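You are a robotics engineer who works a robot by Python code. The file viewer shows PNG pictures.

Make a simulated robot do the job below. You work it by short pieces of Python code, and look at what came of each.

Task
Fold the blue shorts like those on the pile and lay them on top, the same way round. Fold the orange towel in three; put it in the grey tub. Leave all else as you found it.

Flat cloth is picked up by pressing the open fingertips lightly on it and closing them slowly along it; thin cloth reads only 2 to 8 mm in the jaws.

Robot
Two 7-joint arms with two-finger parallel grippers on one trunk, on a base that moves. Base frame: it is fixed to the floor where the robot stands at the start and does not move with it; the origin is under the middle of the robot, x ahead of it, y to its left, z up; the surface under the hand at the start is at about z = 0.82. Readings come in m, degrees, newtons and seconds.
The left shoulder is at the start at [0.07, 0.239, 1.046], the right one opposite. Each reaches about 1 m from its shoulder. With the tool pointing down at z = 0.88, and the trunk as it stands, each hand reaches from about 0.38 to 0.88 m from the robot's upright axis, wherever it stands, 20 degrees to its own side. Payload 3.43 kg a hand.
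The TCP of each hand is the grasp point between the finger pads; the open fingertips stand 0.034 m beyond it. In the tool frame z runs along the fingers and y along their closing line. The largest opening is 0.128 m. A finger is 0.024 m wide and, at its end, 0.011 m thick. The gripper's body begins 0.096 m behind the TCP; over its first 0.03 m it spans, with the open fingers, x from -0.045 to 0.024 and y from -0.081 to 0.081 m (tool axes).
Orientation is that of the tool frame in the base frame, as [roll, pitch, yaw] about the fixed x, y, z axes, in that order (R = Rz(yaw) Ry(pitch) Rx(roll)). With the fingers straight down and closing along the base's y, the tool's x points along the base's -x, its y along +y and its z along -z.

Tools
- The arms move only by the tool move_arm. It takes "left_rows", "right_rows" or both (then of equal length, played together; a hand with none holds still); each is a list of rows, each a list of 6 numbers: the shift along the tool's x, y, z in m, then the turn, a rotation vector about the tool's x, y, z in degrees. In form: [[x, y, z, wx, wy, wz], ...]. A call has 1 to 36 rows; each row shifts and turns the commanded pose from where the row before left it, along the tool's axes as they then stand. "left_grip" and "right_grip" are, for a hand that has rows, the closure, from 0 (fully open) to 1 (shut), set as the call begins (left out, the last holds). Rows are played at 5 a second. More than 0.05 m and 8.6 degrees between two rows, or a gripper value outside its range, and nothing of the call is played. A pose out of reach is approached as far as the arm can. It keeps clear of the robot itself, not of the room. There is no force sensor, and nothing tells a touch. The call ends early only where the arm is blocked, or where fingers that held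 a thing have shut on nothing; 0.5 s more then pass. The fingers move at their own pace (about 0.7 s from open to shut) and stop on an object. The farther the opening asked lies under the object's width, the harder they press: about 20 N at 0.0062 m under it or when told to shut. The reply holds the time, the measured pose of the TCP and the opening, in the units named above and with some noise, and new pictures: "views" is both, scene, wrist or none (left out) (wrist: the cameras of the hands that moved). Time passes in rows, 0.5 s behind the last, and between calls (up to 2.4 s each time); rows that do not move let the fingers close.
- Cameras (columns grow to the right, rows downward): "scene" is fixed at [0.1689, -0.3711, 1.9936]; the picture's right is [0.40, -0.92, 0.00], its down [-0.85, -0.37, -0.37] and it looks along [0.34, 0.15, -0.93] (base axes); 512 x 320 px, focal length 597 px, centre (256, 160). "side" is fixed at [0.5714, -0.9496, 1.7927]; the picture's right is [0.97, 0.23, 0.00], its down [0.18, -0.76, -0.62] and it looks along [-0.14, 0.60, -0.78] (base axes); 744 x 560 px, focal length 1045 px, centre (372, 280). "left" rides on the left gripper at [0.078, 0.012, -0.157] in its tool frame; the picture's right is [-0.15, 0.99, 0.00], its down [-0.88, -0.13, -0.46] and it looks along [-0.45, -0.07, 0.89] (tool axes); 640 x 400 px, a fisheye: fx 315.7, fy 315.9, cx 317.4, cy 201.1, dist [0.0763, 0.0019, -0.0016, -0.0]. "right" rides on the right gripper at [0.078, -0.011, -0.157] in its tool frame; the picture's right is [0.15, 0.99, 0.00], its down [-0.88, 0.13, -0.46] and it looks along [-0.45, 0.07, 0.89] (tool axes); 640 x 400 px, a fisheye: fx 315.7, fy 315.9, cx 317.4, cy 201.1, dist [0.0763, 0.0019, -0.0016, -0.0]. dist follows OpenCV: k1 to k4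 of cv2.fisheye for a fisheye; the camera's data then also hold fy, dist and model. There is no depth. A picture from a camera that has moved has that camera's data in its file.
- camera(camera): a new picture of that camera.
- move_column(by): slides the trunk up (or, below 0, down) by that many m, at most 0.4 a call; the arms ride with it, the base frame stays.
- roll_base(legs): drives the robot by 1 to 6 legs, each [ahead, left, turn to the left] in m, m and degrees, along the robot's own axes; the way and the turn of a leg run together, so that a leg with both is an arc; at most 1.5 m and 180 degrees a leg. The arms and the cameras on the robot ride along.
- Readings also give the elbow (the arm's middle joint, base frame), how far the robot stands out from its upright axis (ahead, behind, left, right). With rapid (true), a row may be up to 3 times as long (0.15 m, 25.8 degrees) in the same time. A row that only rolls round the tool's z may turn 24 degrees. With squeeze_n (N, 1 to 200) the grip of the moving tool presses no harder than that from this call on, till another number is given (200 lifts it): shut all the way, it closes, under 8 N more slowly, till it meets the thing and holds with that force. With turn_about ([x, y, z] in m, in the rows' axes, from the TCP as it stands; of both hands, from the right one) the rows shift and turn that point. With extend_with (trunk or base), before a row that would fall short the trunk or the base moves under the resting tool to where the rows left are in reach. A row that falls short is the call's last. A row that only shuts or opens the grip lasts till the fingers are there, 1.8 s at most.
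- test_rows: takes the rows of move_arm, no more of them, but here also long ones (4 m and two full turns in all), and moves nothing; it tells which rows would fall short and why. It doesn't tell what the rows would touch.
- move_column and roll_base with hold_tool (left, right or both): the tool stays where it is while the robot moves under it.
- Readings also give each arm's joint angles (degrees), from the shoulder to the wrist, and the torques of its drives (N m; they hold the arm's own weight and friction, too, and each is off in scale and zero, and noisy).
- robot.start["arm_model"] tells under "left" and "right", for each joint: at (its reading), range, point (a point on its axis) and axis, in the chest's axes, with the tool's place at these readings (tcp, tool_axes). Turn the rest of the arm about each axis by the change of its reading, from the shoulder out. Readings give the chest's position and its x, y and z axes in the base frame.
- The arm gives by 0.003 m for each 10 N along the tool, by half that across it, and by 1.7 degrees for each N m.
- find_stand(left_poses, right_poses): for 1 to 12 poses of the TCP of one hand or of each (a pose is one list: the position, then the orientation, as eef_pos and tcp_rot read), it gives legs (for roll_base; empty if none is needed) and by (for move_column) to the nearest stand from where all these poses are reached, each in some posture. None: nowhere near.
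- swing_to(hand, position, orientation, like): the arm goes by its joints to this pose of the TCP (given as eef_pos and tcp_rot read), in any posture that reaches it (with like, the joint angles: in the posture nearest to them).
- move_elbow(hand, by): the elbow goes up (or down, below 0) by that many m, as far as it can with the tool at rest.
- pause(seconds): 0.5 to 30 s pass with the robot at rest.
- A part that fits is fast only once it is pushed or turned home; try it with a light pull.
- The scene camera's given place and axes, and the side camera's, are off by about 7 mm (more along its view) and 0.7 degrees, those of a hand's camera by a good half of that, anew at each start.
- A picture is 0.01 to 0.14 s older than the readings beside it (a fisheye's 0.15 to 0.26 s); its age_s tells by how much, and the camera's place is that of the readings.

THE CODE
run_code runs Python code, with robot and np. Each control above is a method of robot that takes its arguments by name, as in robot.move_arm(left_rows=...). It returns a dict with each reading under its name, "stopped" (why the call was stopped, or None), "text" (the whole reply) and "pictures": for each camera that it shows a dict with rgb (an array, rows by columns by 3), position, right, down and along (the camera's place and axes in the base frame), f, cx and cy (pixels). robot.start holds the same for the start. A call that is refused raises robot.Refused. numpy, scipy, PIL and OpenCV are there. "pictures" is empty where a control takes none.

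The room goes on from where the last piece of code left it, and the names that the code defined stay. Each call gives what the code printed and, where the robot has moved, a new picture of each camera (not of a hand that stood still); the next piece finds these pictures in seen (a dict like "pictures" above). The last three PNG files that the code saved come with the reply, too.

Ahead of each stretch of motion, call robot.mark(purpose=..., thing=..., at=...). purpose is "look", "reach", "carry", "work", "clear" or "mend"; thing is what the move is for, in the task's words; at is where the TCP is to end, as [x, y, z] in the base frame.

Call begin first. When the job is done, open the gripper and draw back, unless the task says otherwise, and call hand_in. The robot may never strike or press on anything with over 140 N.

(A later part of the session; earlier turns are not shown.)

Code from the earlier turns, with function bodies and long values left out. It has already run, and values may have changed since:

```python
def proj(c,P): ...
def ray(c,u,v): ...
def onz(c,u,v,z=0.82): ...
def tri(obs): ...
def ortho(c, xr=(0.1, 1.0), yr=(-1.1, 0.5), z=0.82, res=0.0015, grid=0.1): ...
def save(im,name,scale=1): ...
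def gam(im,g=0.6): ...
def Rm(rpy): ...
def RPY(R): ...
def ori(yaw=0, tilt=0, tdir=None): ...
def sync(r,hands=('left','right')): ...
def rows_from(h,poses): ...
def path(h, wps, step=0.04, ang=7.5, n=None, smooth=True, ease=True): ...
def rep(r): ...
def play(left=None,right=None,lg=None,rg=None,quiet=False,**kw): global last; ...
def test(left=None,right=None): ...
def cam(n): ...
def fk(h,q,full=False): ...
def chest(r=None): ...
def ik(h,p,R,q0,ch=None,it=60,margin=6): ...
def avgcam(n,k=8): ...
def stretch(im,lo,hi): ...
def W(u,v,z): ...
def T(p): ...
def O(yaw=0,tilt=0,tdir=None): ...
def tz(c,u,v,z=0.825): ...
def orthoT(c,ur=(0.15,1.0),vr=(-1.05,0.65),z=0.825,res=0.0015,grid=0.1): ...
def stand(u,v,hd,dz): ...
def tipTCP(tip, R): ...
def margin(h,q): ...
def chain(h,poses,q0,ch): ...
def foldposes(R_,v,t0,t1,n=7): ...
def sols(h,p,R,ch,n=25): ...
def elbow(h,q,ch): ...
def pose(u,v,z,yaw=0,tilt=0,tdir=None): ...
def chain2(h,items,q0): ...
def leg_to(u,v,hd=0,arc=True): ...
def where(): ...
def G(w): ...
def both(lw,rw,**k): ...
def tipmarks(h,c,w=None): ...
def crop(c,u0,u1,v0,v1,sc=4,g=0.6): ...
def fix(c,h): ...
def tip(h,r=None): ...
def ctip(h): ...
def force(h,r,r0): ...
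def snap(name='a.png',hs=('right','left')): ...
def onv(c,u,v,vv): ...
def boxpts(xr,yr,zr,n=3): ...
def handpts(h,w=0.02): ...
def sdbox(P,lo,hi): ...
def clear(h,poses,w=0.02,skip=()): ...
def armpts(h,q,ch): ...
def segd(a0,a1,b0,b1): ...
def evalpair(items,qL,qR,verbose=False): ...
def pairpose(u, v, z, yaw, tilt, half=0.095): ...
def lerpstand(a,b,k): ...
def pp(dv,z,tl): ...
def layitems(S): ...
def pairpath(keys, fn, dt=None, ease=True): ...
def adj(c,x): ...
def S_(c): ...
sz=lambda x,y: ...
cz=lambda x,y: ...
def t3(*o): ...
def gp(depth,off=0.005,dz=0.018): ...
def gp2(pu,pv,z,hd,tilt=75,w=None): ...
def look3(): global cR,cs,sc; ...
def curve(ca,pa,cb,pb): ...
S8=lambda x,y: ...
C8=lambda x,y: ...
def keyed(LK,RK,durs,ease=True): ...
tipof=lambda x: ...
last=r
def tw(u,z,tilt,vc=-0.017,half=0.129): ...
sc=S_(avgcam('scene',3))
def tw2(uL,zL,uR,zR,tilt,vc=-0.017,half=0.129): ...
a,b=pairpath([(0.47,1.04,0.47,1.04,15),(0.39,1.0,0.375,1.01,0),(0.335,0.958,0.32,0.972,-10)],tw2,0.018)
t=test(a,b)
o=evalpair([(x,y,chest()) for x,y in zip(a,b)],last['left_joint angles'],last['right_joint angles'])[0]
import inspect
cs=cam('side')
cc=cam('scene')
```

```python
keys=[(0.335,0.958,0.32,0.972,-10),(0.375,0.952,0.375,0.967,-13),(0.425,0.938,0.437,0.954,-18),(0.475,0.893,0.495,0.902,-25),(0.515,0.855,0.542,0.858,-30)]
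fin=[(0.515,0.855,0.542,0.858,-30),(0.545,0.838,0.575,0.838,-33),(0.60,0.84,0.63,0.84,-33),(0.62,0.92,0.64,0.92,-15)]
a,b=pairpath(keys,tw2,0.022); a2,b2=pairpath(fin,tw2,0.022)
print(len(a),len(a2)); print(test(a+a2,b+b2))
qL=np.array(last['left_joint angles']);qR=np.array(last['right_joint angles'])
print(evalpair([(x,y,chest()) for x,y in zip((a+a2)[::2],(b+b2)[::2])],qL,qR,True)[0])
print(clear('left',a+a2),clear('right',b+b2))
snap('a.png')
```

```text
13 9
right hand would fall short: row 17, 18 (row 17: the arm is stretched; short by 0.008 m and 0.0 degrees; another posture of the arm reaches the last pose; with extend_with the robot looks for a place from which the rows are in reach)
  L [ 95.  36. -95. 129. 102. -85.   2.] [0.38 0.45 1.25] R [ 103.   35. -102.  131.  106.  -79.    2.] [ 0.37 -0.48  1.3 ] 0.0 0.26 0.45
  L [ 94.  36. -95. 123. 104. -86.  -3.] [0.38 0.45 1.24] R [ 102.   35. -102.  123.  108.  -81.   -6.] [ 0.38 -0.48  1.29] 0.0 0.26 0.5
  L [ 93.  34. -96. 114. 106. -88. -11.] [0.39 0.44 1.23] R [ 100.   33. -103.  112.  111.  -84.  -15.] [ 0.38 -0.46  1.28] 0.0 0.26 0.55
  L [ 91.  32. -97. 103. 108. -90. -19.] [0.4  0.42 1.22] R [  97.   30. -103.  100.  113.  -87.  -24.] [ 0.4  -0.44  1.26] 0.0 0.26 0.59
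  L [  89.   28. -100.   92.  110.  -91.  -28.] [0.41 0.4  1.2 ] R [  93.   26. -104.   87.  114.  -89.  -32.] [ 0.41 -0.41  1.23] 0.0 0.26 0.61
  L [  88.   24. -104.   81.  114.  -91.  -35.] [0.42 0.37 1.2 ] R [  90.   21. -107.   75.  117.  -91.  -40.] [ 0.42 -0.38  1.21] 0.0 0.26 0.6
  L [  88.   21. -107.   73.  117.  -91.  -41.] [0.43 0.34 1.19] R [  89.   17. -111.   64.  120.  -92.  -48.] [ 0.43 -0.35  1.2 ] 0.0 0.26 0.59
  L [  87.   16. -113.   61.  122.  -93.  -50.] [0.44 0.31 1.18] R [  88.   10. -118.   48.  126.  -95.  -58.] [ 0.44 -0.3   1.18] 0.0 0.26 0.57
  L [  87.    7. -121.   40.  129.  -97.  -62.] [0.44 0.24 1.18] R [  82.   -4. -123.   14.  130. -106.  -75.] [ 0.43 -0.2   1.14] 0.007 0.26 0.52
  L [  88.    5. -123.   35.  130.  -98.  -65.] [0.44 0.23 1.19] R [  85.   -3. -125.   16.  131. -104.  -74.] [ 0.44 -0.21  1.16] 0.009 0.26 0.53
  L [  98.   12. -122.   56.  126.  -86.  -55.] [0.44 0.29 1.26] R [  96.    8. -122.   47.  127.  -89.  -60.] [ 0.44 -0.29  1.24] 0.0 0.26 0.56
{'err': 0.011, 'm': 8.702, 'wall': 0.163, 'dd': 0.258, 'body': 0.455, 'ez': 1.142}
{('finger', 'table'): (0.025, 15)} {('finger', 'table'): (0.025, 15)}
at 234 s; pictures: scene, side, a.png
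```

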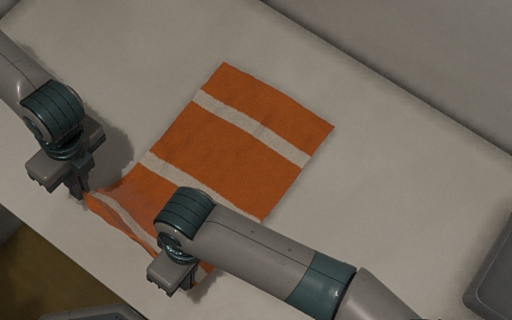

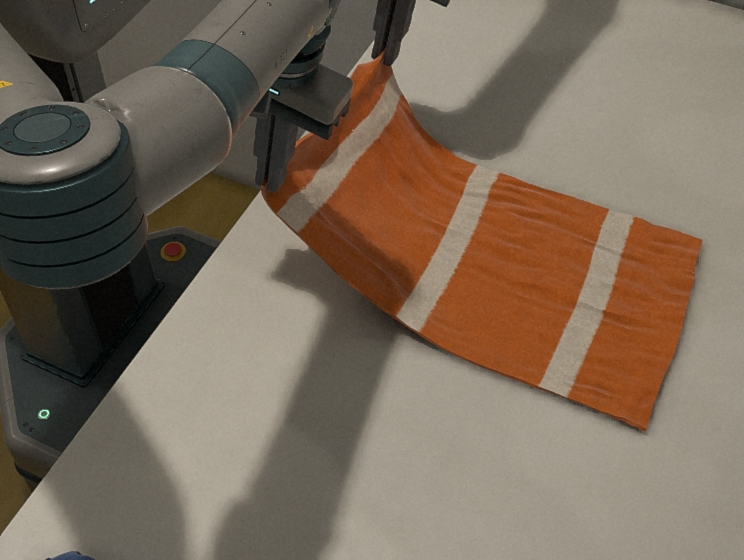

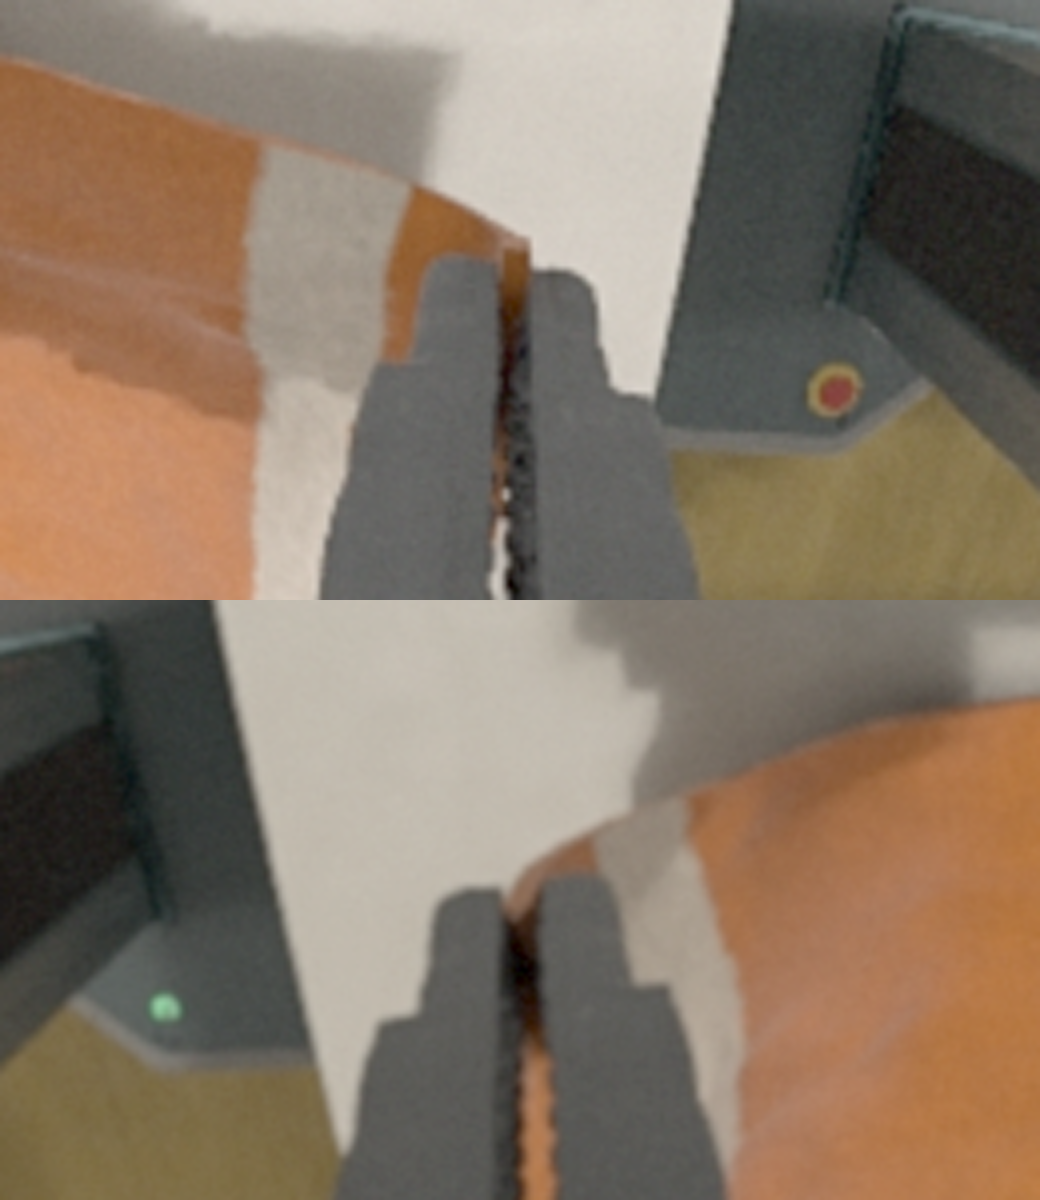

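```python
print({k:v for k,v in last.items() if 'stand' in k or 'out' in k or 'travel' in k})
seq=[(0.43,0.94,0.44,0.95,-18),(0.50,0.87,0.52,0.88,-25),(0.545,0.838,0.575,0.838,-30),(0.60,0.84,0.63,0.84,-30),(0.68,0.88,0.69,0.88,-15),(0.755,0.86,0.765,0.86,-3),(0.755,0.82,0.765,0.82,-3),(0.70,0.92,0.71,0.92,0),(0.6,0.97,0.61,0.97,8),(0.52,0.91,0.53,0.91,18),(0.45,0.845,0.46,0.845,28),(0.40,0.845,0.41,0.845,25),(0.43,0.825,0.44,0.825,6)]
for bu in(-0.058,-0.04,-0.02,0,0.02):
  for dz in(0.10,0.17,0.22):
    ch=stand(bu,-0.018,-0.5,dz)
    print(bu,dz,evalpair([(*tw2(*k),ch) for k in seq],qL,qR)[0])
print(last['text'])
```

```text
{"left joints allow a turn about the tool's z of": [180.0, -170.0], "right joints allow a turn about the tool's z of": [190.0, -180.0], 'trunk travel left (down, up)': [-0.697, 0.243], 'stands out': [0.51, 0.3, 0.54, 0.53]}
-0.058 0.1 {'err': 3.69, 'm': 1.0, 'wall': 0.188, 'dd': 0.041, 'body': 0.159, 'ez': 0.764}
-0.058 0.17 {'err': 0.038, 'm': 1.98, 'wall': 0.187, 'dd': 0.258, 'body': 0.369, 'ez': 1.152}
-0.058 0.22 {'err': 1.451, 'm': 1.0, 'wall': 0.189, 'dd': 0.002, 'body': 0.444, 'ez': 1.161}
-0.04 0.1 {'err': 0.088, 'm': 1.0, 'wall': 0.182, 'dd': 0.246, 'body': 0.377, 'ez': 1.133}
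-0.04 0.17 {'err': 0.017, 'm': 1.0, 'wall': 0.181, 'dd': 0.256, 'body': 0.359, 'ez': 1.159}
-0.04 0.22 {'err': 0.248, 'm': 1.0, 'wall': 0.183, 'dd': 0.134, 'body': 0.352, 'ez': 1.148}
-0.02 0.1 {'err': 0.152, 'm': 1.0, 'wall': 0.176, 'dd': 0.235, 'body': 0.373, 'ez': 1.161}
-0.02 0.17 {'err': 0.07, 'm': 1.0, 'wall': 0.176, 'dd': 0.248, 'body': 0.353, 'ez': 1.17}
-0.02 0.22 {'err': 0.002, 'm': 1.0, 'wall': 0.178, 'dd': 0.258, 'body': 0.334, 'ez': 1.181}
0 0.1 {'err': 0.214, 'm': 1.0, 'wall': 0.171, 'dd': 0.224, 'body': 0.368, 'ez': 1.156}
0 0.17 {'err': 0.127, 'm': 1.0, 'wall': 0.171, 'dd': 0.239, 'body': 0.347, 'ez': 1.167}
0 0.22 {'err': 0.036, 'm': 1.0, 'wall': 0.174, 'dd': 0.253, 'body': 0.325, 'ez': 1.177}
0.02 0.1 {'err': 0.274, 'm': 1.0, 'wall': 0.167, 'dd': 0.211, 'body': 0.362, 'ez': 1.151}
0.02 0.17 {'err': 0.182, 'm': 1.0, 'wall': 0.168, 'dd': 0.228, 'body': 0.339, 'ez': 1.162}
0.02 0.22 {'err': 0.086, 'm': 1.0, 'wall': 0.17, 'dd': 0.245, 'body': 0.314, 'ez': 1.174}
time_s: 233.6
left_eef_pos: [0.3572, 0.0351, 0.9916]
left_tcp_rot: [-170.1, -0.1, 77.6]
left_grip_width: 0.0048
left_joint angles: [95.5, 36.7, -95.0, 132.2, 101.8, -84.9, 4.9]
left_joint torques: [22.24, 1.63, 8.49, -0.8, 0.49, -0.2, -0.4]
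left_elbow: [0.465, 0.356, 1.25]
right_eef_pos: [0.2864, -0.213, 1.0058]
right_tcp_rot: [169.9, -0.1, -102.7]
right_grip_width: 0.0032
right_joint angles: [103.8, 34.8, -102.0, 134.0, 105.5, -78.4, 5.4]
right_joint torques: [19.1, -1.47, 7.85, -0.89, 0.38, -0.08, -0.03]
right_elbow: [0.259, -0.547, 1.299]
left joints allow a turn about the tool's z of: [180.0, -170.0]
right joints allow a turn about the tool's z of: [190.0, -180.0]
trunk travel left (down, up): [-0.697, 0.243]
robot x, y, heading: [-0.0605, -0.0048, -13.0]
stands out: [0.51, 0.3, 0.54, 0.53]
chest position: [-0.055, -0.0064, 1.2173]
chest axes: [[0.9749, -0.2226, -0.0039], [0.2226, 0.9749, 0.0], [0.0038, -0.0008, 1.0]]
at 234 s; pictures: none, as the robot has not moved
```

```python
seq=[(0.43,0.94,0.44,0.95,-18),(0.50,0.87,0.52,0.88,-25),(0.545,0.838,0.575,0.838,-28),(0.60,0.84,0.63,0.84,-24),(0.68,0.88,0.69,0.88,-12),(0.755,0.86,0.765,0.86,0),(0.755,0.82,0.765,0.82,0),(0.70,0.92,0.71,0.92,2),(0.6,0.97,0.61,0.97,8),(0.52,0.91,0.53,0.91,14),(0.45,0.845,0.46,0.845,22),(0.40,0.845,0.41,0.845,15),(0.43,0.825,0.44,0.825,6)]
for bu in(-0.058,-0.035):
    ch=stand(bu,-0.018,-0.5,0.171); q1,q2=qL,qR
    print(bu)
    for k in seq:
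        o,q1,q2=evalpair([(*tw2(*k),ch)],q1,q2); print(k,o['err'],o['m'],q1.round(),q2.round())
print([j['range'] for j in robot.start['arm_model']['left']['joints']] if 'joints' in robot.start['arm_model']['left'] else robot.start['arm_model']['left'])
```

```text
-0.058
(0.43, 0.94, 0.44, 0.95, -18) 0.0 25.199 [ 92.  33. -96. 107. 108. -90. -17.] [  98.   31. -103.  104.  112.  -85.  -21.]
(0.5, 0.87, 0.52, 0.88, -25) 0.0 23.887 [  87.   25. -101.   82.  110.  -91.  -34.] [  90.   22. -105.   76.  114.  -90.  -39.]
(0.545, 0.838, 0.575, 0.838, -28) 0.0 21.506 [  85.   18. -106.   64.  114.  -92.  -46.] [  86.   12. -111.   52.  118.  -93.  -54.]
(0.6, 0.84, 0.63, 0.84, -24) 0.0 20.104 [  86.   13. -109.   51.  115.  -92.  -54.] [  86.    4. -115.   33.  120.  -95.  -65.]
(0.68, 0.88, 0.69, 0.88, -12) 0.0 26.959 [  90.   10. -109.   42.  110.  -88.  -59.] [  90.    5. -115.   34.  117.  -88.  -65.]
(0.755, 0.86, 0.765, 0.86, 0) 0.003 7.472 [  87.    4. -109.   29.  105.  -79.  -66.] [  85.   -5. -114.    9.  113.  -81.  -77.]
(0.755, 0.82, 0.765, 0.82, 0) 0.06 1.0 [  83.    2. -109.   23.  105.  -77.  -69.] [  80.  -10. -114.    3.  113.  -81.  -83.]
(0.7, 0.92, 0.71, 0.92, 2) 0.402 1.0 [  97.   17. -110.   63.  103.  -76.  -46.] [  82.  -22.  -97.    3.   95.  -96. -134.]
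(0.6, 0.97, 0.61, 0.97, 8) 0.514 1.0 [ 107.   28. -113.   96.   96.  -71.  -23.] [  87.  -22.  -91.    3.   89.  -96. -171.]
(0.52, 0.91, 0.53, 0.91, 14) 0.58 1.0 [ 106.   31. -119.  117.   78.  -65.   -1.] [  89.  -22.  -88.    3.   93.  -94. -171.]
(0.45, 0.845, 0.46, 0.845, 22) 0.664 1.0 [  97.   30. -123.  133.   52.  -72.   23.] [  90.  -22.  -86.    3.   94.  -93. -171.]
(0.4, 0.845, 0.41, 0.845, 15) 0.648 1.0 [  97.   30. -122.  136.   59.  -72.   24.] [  80.  -22.  -89.    3.   91.  -90. -171.]
(0.43, 0.825, 0.44, 0.825, 6) 0.596 1.0 [  98.   30. -122.  124.   73.  -64.    8.] [  79.  -22.  -90.    3.   90.  -93. -171.]
-0.035
(0.43, 0.94, 0.44, 0.95, -18) 0.0 26.201 [ 92.  34. -96. 111. 107. -89. -14.] [  98.   32. -103.  108.  112.  -84.  -18.]
(0.5, 0.87, 0.52, 0.88, -25) 0.0 23.965 [ 86.  27. -99.  88. 108. -91. -30.] [  90.   24. -105.   82.  113.  -89.  -35.]
(0.545, 0.838, 0.575, 0.838, -28) 0.0 23.188 [  85.   21. -104.   71.  112.  -92.  -42.] [  86.   15. -109.   60.  116.  -92.  -49.]
(0.6, 0.84, 0.63, 0.84, -24) 0.0 22.773 [  86.   17. -105.   60.  111.  -92.  -49.] [  87.   10. -112.   46.  117.  -92.  -58.]
(0.68, 0.88, 0.69, 0.88, -12) 0.0 27.287 [  90.   14. -105.   53.  106.  -88.  -52.] [  91.   10. -111.   47.  113.  -86.  -57.]
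(0.755, 0.86, 0.765, 0.86, 0) 0.0 28.642 [  88.   10. -105.   44.  100.  -78.  -57.] [  89.    6. -112.   36.  107.  -77.  -62.]
(0.755, 0.82, 0.765, 0.82, 0) 0.0 26.939 [  85.    9. -106.   41.   99.  -75.  -58.] [  85.    4. -112.   31.  107.  -75.  -64.]
(0.7, 0.92, 0.71, 0.92, 2) 0.0 33.864 [  96.   20. -106.   70.   98.  -78.  -41.] [  98.   17. -113.   65.  105.  -74.  -45.]
(0.6, 0.97, 0.61, 0.97, 8) 0.0 31.221 [ 104.   30. -107.  101.   93.  -75.  -20.] [ 109.   27. -116.   98.   98.  -68.  -23.]
(0.52, 0.91, 0.53, 0.91, 14) 0.0 22.421 [ 102.   33. -113.  122.   75.  -71.    2.] [ 108.   29. -122.  119.   78.  -62.    2.]
(0.45, 0.845, 0.46, 0.845, 22) 0.0 7.691 [  94.   31. -120.  136.   50.  -77.   25.] [  97.   29. -123.  134.   51.  -73.   25.]
(0.4, 0.845, 0.41, 0.845, 15) 0.0 4.21 [  94.   31. -119.  140.   57.  -77.   26.] [  97.   29. -122.  138.   58.  -72.   25.]
(0.43, 0.825, 0.44, 0.825, 6) 0.0 16.225 [  95.   31. -119.  128.   70.  -68.   11.] [  98.   29. -122.  125.   72.  -64.   10.]
{'at': [116.77, -1.1, -96.94, 59.01, 116.77, -97.55, 60.36], 'range': [[-66.0, 170.0], [-23.0, 147.0], [-147.0, 147.0], [2.0, 144.0], [-164.0, 164.0], [-115.0, 115.0], [-172.0, 172.0]], 'point': [[0.0667, 0.1657, 0.0002], [0.0667, 0.2418, 0.0], [0.1812, 0.2395, 0.0583], [0.4497, 0.2016, 0.1905], [0.5269, 0.1251, 0.2197], [0.6393, -0.0719, 0.2507], [0.6395, -0.072, 0.1957]], 'axis': [[0.0, -1.0, 0.0023], [-0.4533, 0.002, 0.8913], [-0.8912, 0.0182, -0.4533], [0.4521, 0.1188, -0.884], [-0.4912, 0.8605, -0.1356], [-0.8684, -0.4959, -0.0013], [-0.0032, 0.003, 1.0]], 'slides': [False, False, False, False, False, False, False], 'tcp': [0.6401, -0.0726, 0.0147], 'tool_axes': [[-1.0, -0.0015, -0.0032], [-0.0014, 1.0, -0.003], [0.0032, -0.003, -1.0]]}
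at 234 s; pictures: none, as the robot has not moved
```

```python
robot.mark(purpose="work",thing="orange towel: fold the first third over",at=list(map(float,tw2(0.545,0.838,0.575,0.838,-28)[0][0])))
r=robot.roll_base(legs=[[0.03,0,0]]); last=r; sync(r); where()
tl,tr=ctip('left'),ctip('right')
keys=[(tl[0],tl[2],tr[0],tr[2],-10),(0.425,0.938,0.432,0.956,-17),(0.472,0.893,0.492,0.902,-23),(0.508,0.858,0.535,0.861,-27)]
a,b=pairpath(keys,tw2,0.02)
t=test(a,b); print(len(a),t)
if t.startswith('every'):
    r=play(a,b); where()
    snap('a.png')
```

```text
base T [-0.026 -0.018  0.   ] -0.5
left tip [0.3639 0.1113 0.9581] cmdtip [0.3639 0.1113 0.9581] w 0.0048 elb [0.41 0.45 1.25]
right tip [ 0.3488 -0.1461  0.9728] cmdtip [ 0.3488 -0.1461  0.9728] w 0.0032 elb [ 0.4  -0.48  1.3 ]
12 every row is in reach
t 238.9 stopped None
left [0.5357, -0.0035, 0.8875] [-153.0, 0.3, 77.6] w 0.0048 q [84.3, 27.4, -98.4, 87.4, 108.7, -91.9, -30.7] elb [0.511, 0.283, 1.17] tq [28.83, 1.51, 8.35, -0.03, 0.58, -0.49, -0.42]
right [0.5065, -0.262, 0.8914] [153.0, -0.3, -102.6] w 0.0032 q [88.5, 22.9, -104.9, 79.9, 113.3, -90.1, -36.2] elb [0.35, -0.486, 1.195] tq [27.04, 0.07, 9.27, -0.47, 0.37, -0.18, 0.06]
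base [-0.0293, -0.0123, -13.0] chest [-0.0246, -0.0131, 1.2137]
base T [-0.026 -0.018  0.   ] -0.5
left tip [0.5083 0.1123 0.8572] cmdtip [0.508 0.112 0.858] w 0.0048 elb [0.44 0.39 1.17]
right tip [ 0.5358 -0.1463  0.8611] cmdtip [ 0.535 -0.146  0.861] w 0.0032 elb [ 0.45 -0.4   1.2 ]
at 239 s; pictures: scene, right, left, side, a.png
```

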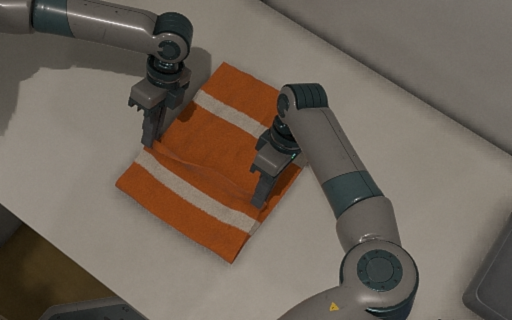

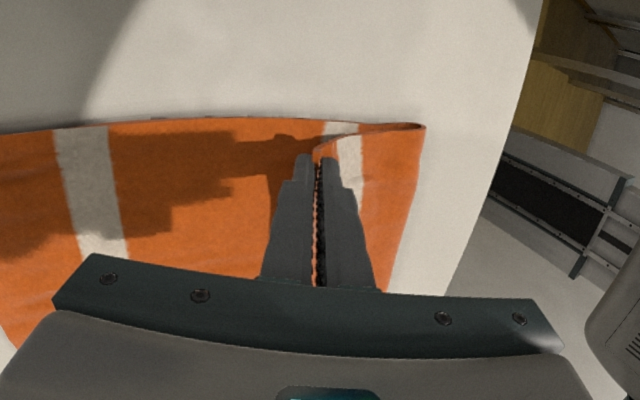

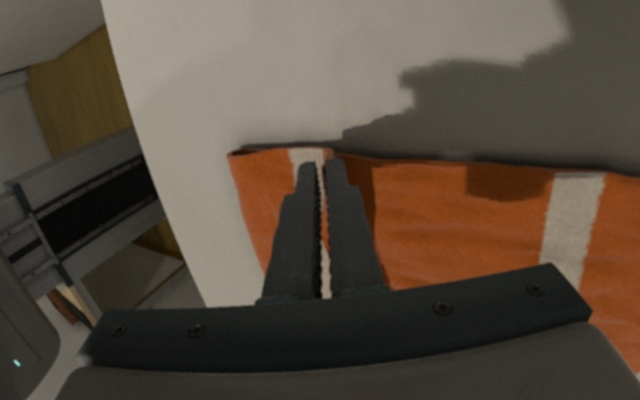

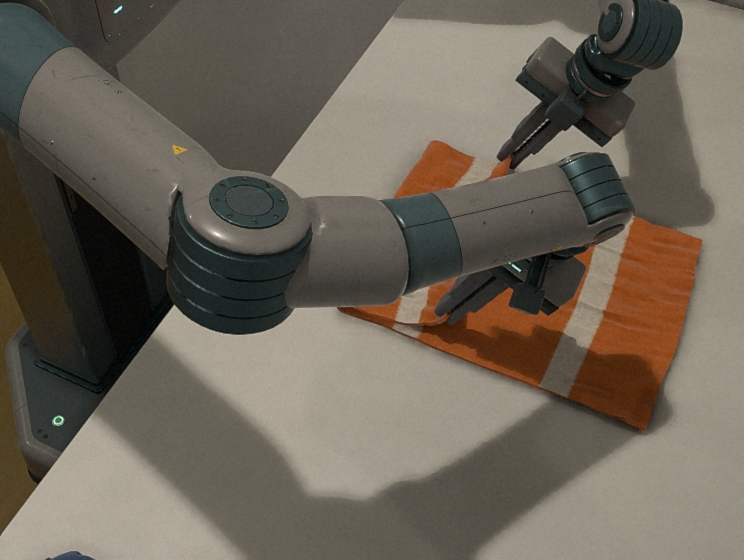

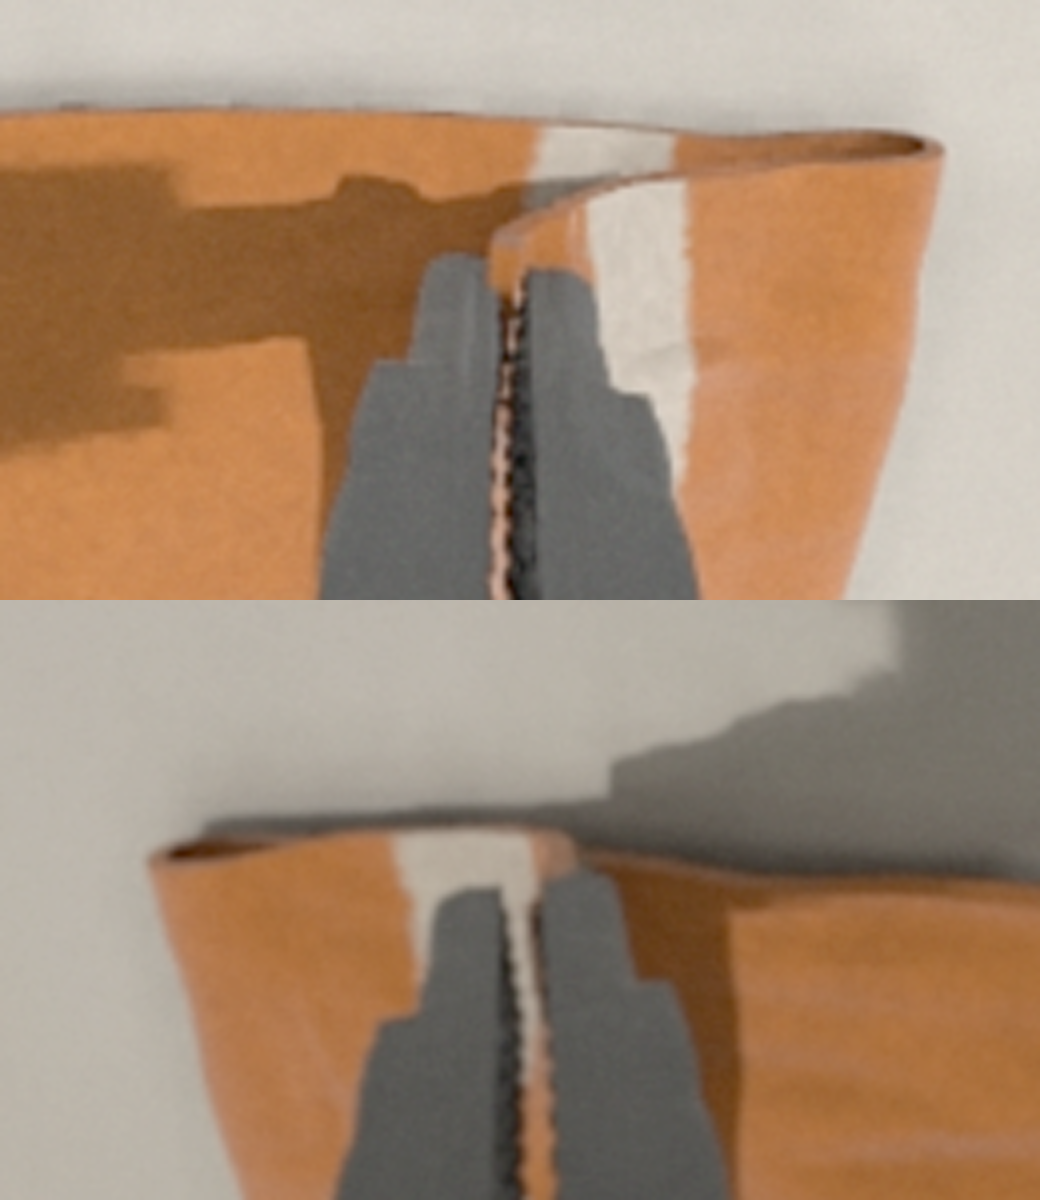

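```python
cc=S_(avgcam('scene',3)); cs=avgcam('side',3)
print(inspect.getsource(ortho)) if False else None
o1=orthoT(cc,(0.3,0.85),(-0.25,0.2),z=0.826,res=0.0006,grid=0.05)
o2=orthoT(cs,(0.3,0.85),(-0.25,0.2),z=0.826,res=0.0006,grid=0.05)
save(np.hstack([gam(o1,0.7),gam(o2,0.7)]),'o.png')
cr=fix(cam('right'),'right'); cl=fix(cam('left'),'left')
print('R crease',tz(cr,425,127,0.829),'mid stripe',tz(cr,325,121,0.824),tz(cr,359,122,0.824),'top stripe',tz(cr,336,140,0.84),tz(cr,362,135,0.835),'far stripe',tz(cr,53,128,0.824),tz(cr,108,124,0.824))
print('L crease',tz(cl,227,155,0.829),'top stripe',tz(cl,288,150,0.835),tz(cl,323,148,0.84),'far stripe',tz(cl,554,173,0.824),tz(cl,606,173,0.824))
print('scene',tz(cc,115,184,0.829),tz(cc,231,263,0.829),tz(cc,223,62,0.824))
print('side',tz(cs,433,141,0.829),tz(cs,338,309,0.829),tz(cs,702,239,0.824),tz(cs,647,431,0.824))
```

```text
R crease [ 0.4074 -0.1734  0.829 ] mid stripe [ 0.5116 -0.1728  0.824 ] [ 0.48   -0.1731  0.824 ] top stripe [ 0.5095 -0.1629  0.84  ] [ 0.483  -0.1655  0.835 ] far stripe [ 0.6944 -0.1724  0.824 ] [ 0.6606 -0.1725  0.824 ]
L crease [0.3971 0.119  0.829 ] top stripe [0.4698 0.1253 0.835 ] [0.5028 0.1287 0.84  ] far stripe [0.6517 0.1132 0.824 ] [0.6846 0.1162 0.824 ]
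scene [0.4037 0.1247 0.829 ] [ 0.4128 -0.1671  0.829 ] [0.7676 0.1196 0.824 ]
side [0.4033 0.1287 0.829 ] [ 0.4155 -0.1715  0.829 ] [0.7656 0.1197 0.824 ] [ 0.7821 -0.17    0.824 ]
at 239 s; pictures: o.png
```

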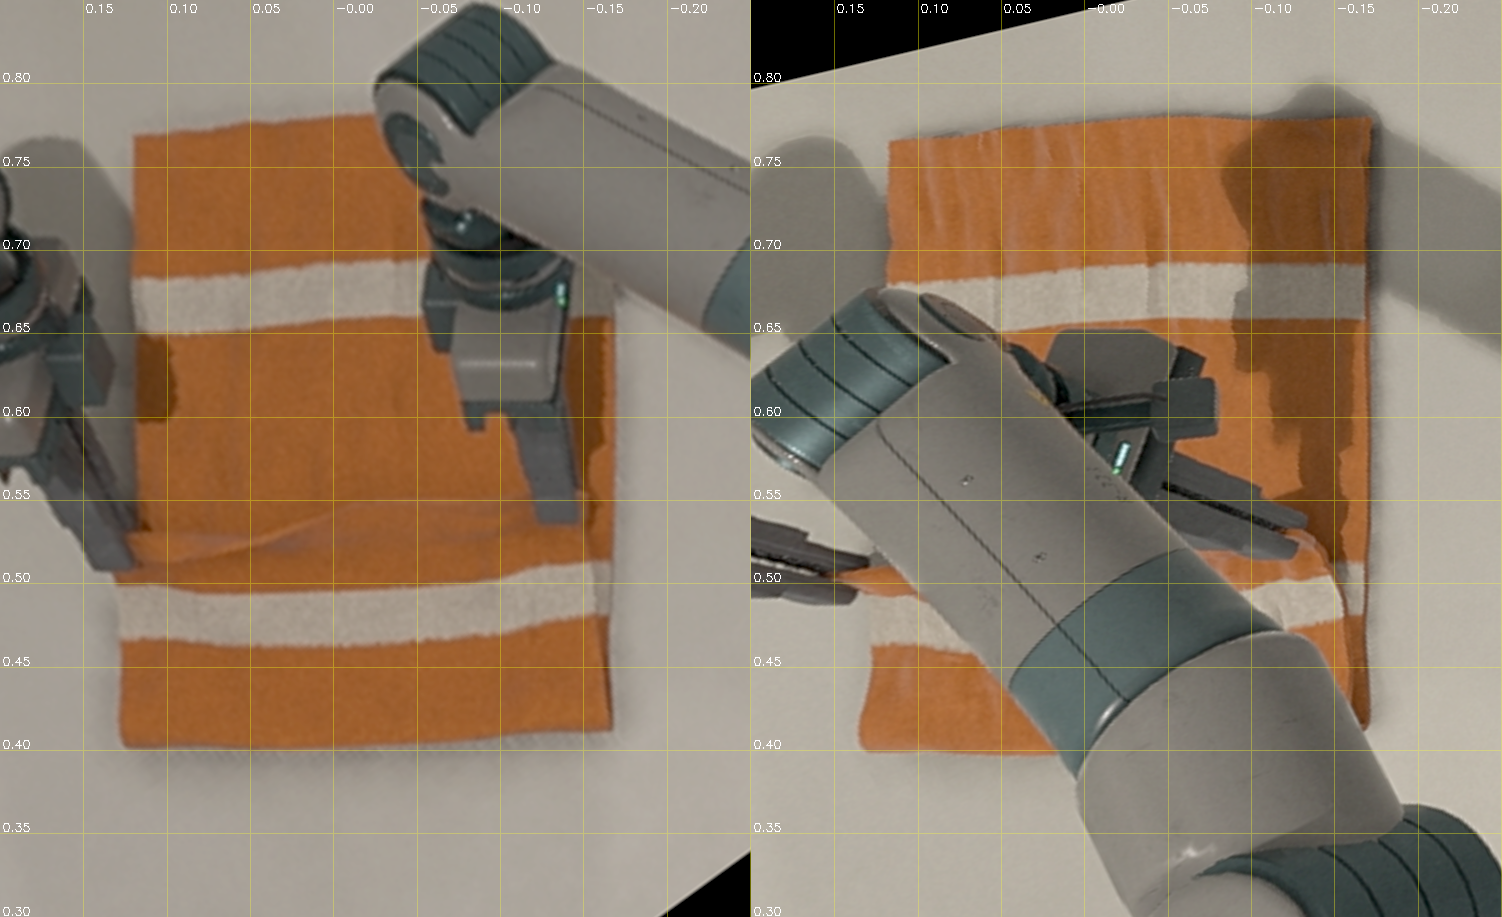

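```python
keys=[(0.508,0.858,0.535,0.861,-27,-0.017),(0.526,0.847,0.556,0.848,-29,-0.021),(0.538,0.837,0.570,0.837,-30,-0.023)]
a,b=pairpath(keys,tw2,0.012)
t=test(a,b); print(len(a),t)
if t.startswith('every'):
    r=play(a,b,quiet=True); where()
    cc=S_(avgcam('scene',2)); cs=avgcam('side',2)
    o1=orthoT(cc,(0.3,0.85),(-0.25,0.2),z=0.826,res=0.0006,grid=0.05)
    o2=orthoT(cs,(0.3,0.85),(-0.25,0.2),z=0.826,res=0.0006,grid=0.05)
    save(np.hstack([gam(o1,0.7),gam(o2,0.7)]),'o.png')
    snap('a.png')
```

```text
4 every row is in reach
base T [-0.026 -0.018  0.   ] -0.5
left tip [0.5385 0.1059 0.8363] cmdtip [0.538 0.106 0.837] w 0.0048 elb [0.45 0.35 1.16]
right tip [ 0.5705 -0.152   0.8366] cmdtip [ 0.57  -0.152  0.837] w 0.0032 elb [ 0.46 -0.36  1.17]
at 240 s; pictures: scene, right, left, side, o.png, a.png
```

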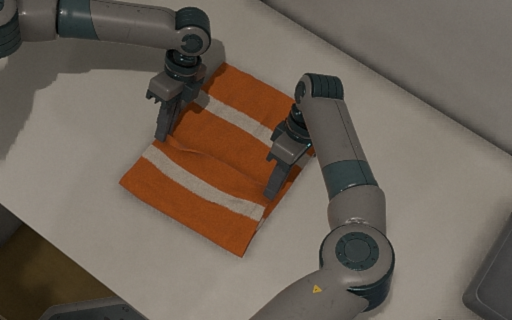

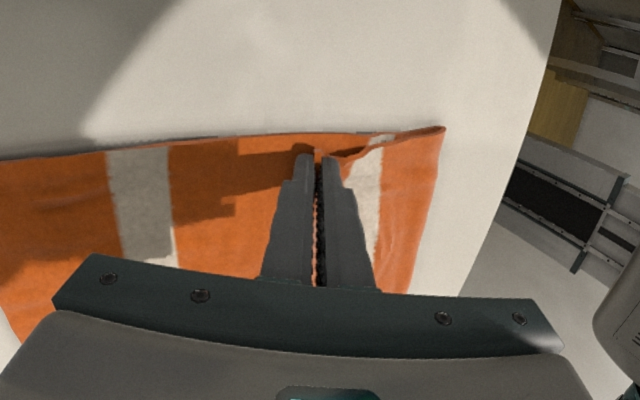

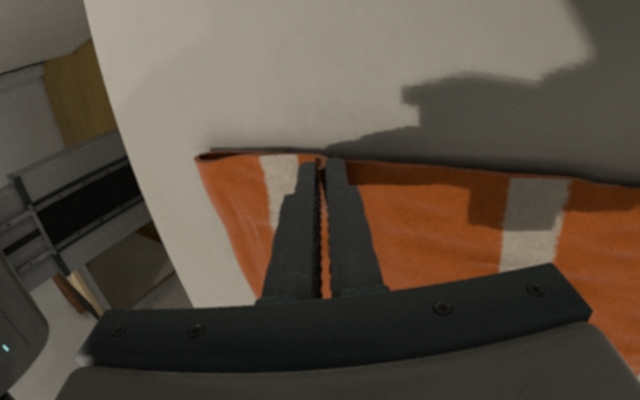

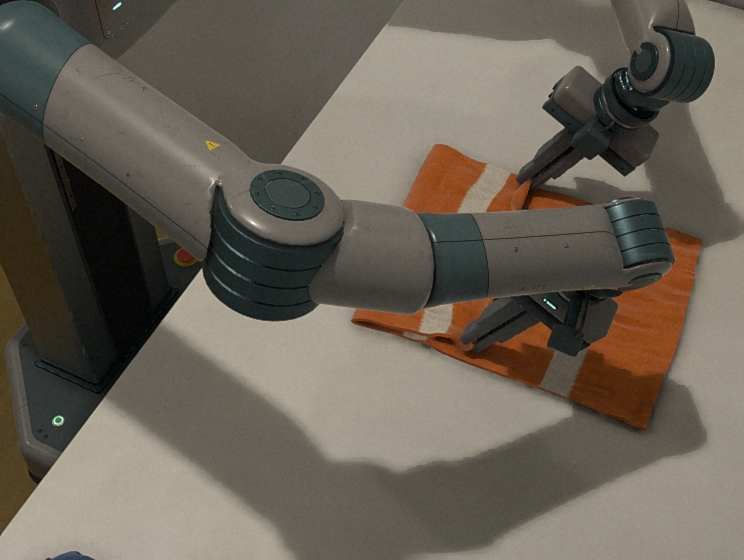

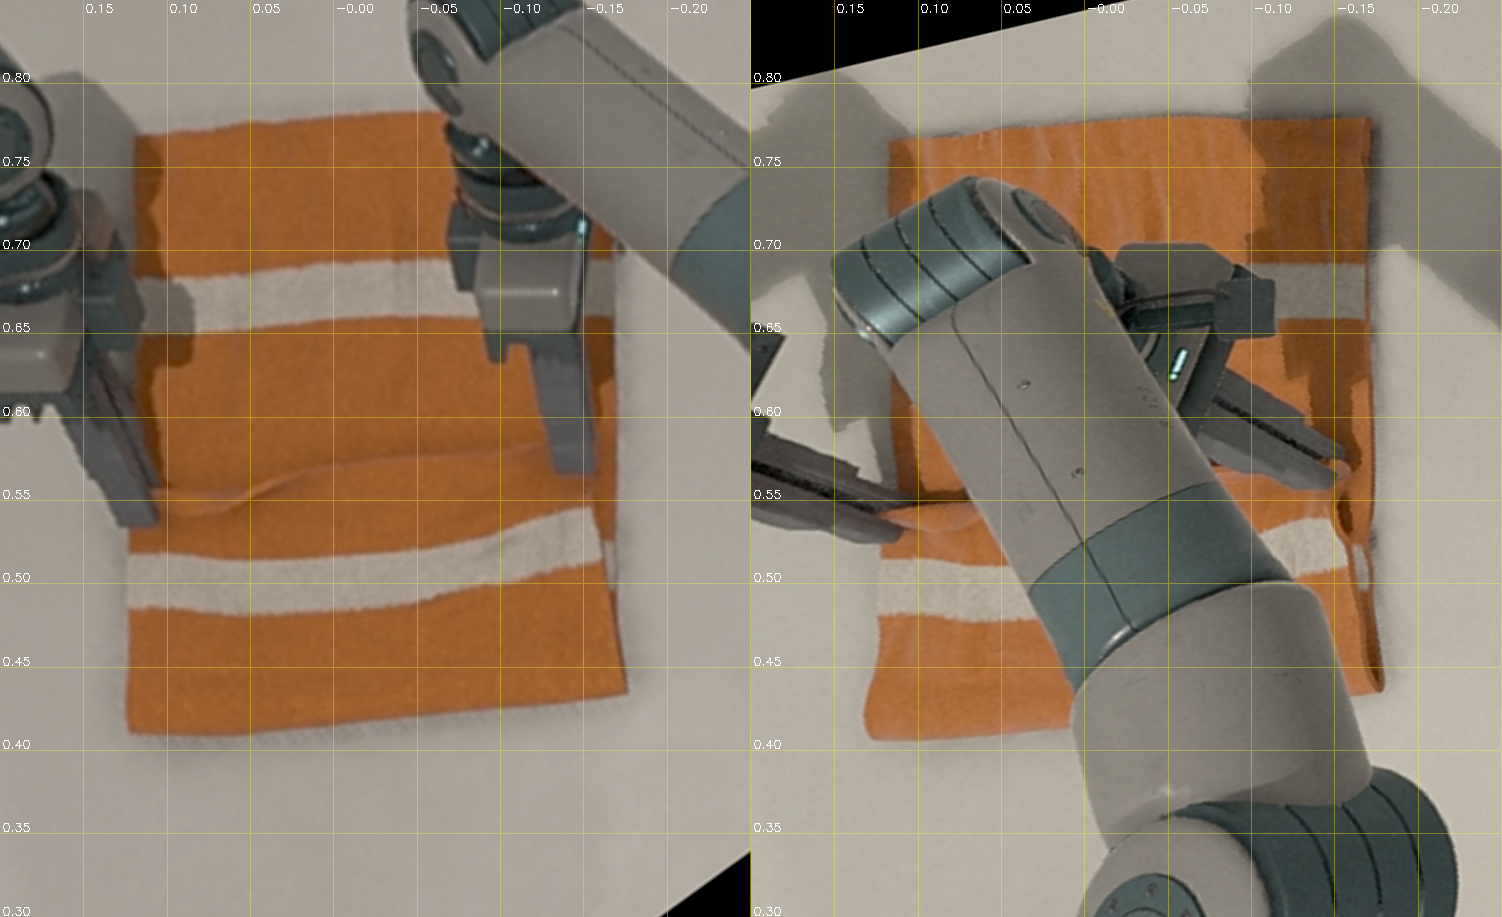

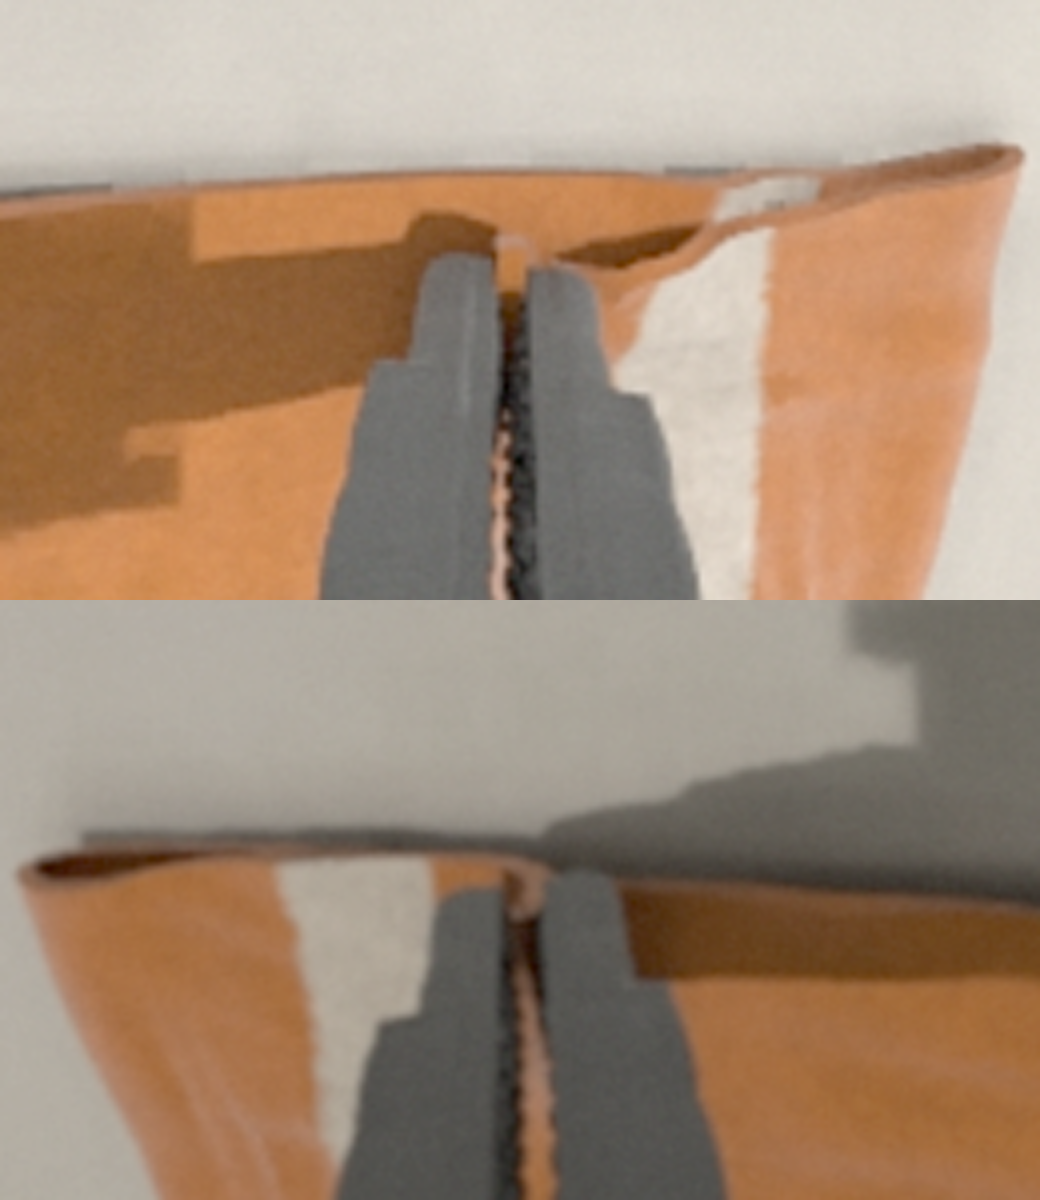

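```python
robot.mark(purpose="clear",thing="orange towel: let go of the first third",at=list(map(float,tw2(0.60,0.842,0.625,0.842,-22,-0.023)[0][0])))
keys=[(0.538,0.837,0.570,0.837,-30,-0.023),(0.546,0.8405,0.576,0.8405,-29,-0.023),(0.575,0.839,0.602,0.839,-25,-0.023),(0.605,0.840,0.628,0.840,-20,-0.023)]
a,b=pairpath(keys,tw2,0.012)
a=[tw2(0.539,0.8395,0.571,0.8395,-30,-0.023)[0]]+a; b=[tw2(0.539,0.8395,0.571,0.8395,-30,-0.023)[1]]+b
t=test(a,b); print(len(a),t)
if t.startswith('every'):
    r=play(a,b,lg=G(0.026),rg=G(0.026),quiet=True); where()
    snap('a.png')
```

```text
7 every row is in reach
base T [-0.026 -0.018  0.   ] -0.5
left tip [0.6061 0.1059 0.8396] cmdtip [0.605 0.106 0.84 ] w 0.0258 elb [0.45 0.34 1.16]
right tip [ 0.629  -0.1523  0.8399] cmdtip [ 0.628 -0.152  0.84 ] w 0.026 elb [ 0.46 -0.35  1.18]
at 242 s; pictures: scene, right, left, side, a.png
```

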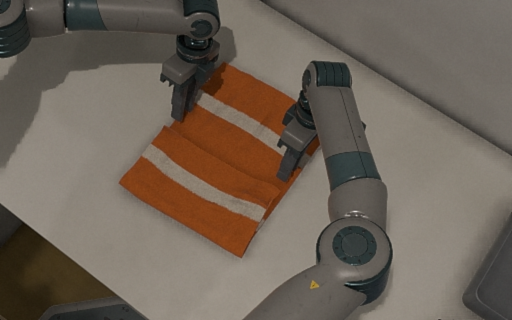

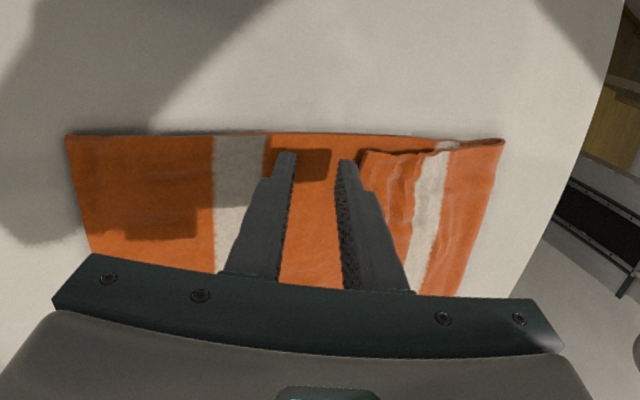

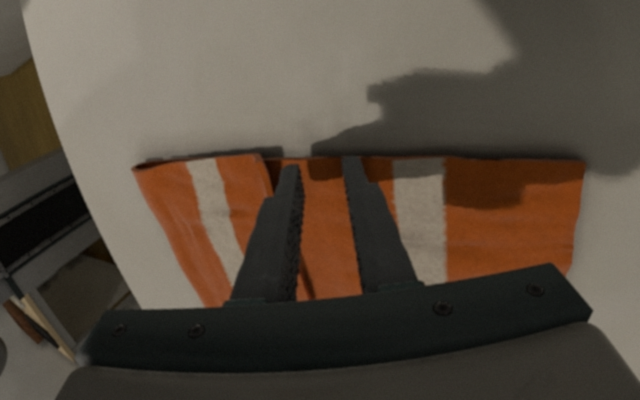

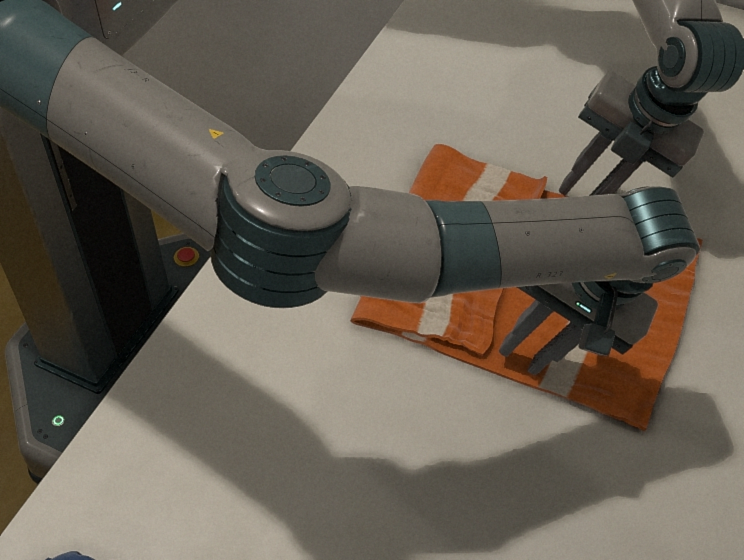

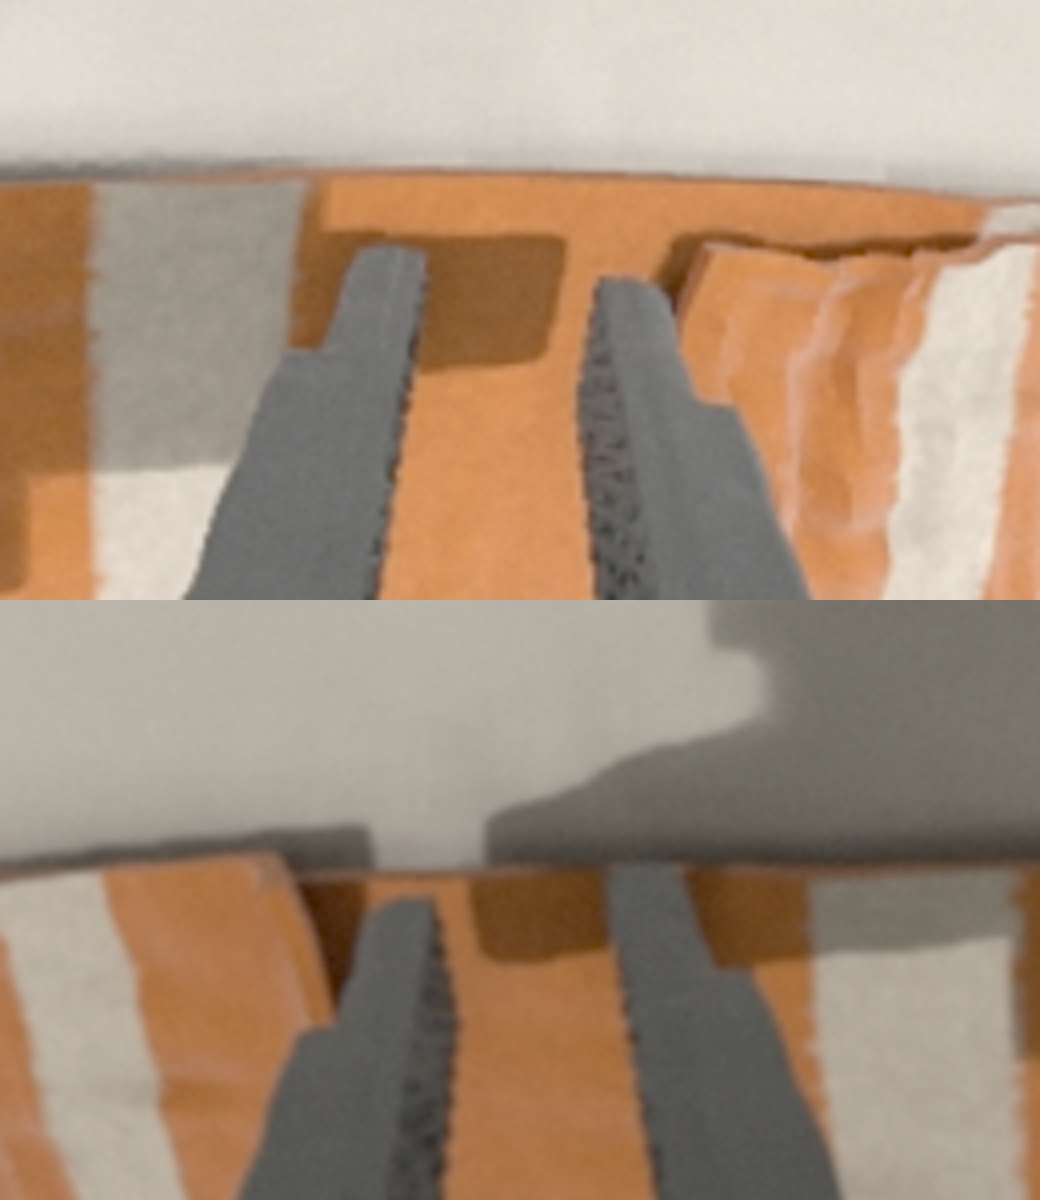

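```python
cr=fix(avgcam('right',2),'right'); cl=fix(avgcam('left',2),'left'); cc=S_(avgcam('scene',2)); cs=avgcam('side',2)
o1=orthoT(cl,(0.38,0.82),(-0.05,0.2),z=0.824,res=0.0005,grid=0.05)
o2=orthoT(cr,(0.38,0.82),(-0.25,0.0),z=0.824,res=0.0005,grid=0.05)
o3=orthoT(cc,(0.38,0.82),(-0.2,0.15),z=0.828,res=0.0005,grid=0.05)
save(np.hstack([gam(o1,0.7),gam(o2,0.7),gam(o3,0.7)]),'o.png')
print('L corner',tz(cl,585,161,0.824),'R corner',tz(cr,65,135,0.824))
print('L flap corner',t3((cl,260,154),(cs,547,176),(cc,164,125)),'R flap corner',t3((cr,367,150),(cs,480,355)))
save(np.hstack([crop(cs,420,580,130,230,5),crop(cs,340,540,280,380,5)]),'s.png')
```

```text
L corner [0.7709 0.1158 0.824 ] R corner [ 0.7828 -0.1744  0.824 ]
L flap corner (array([0.563, 0.124, 0.839]), array([0.0012, 0.0009, 0.0016])) R flap corner (array([ 0.589, -0.167,  0.837]), array([0.0021, 0.0021]))
at 242 s; pictures: o.png, s.png
```

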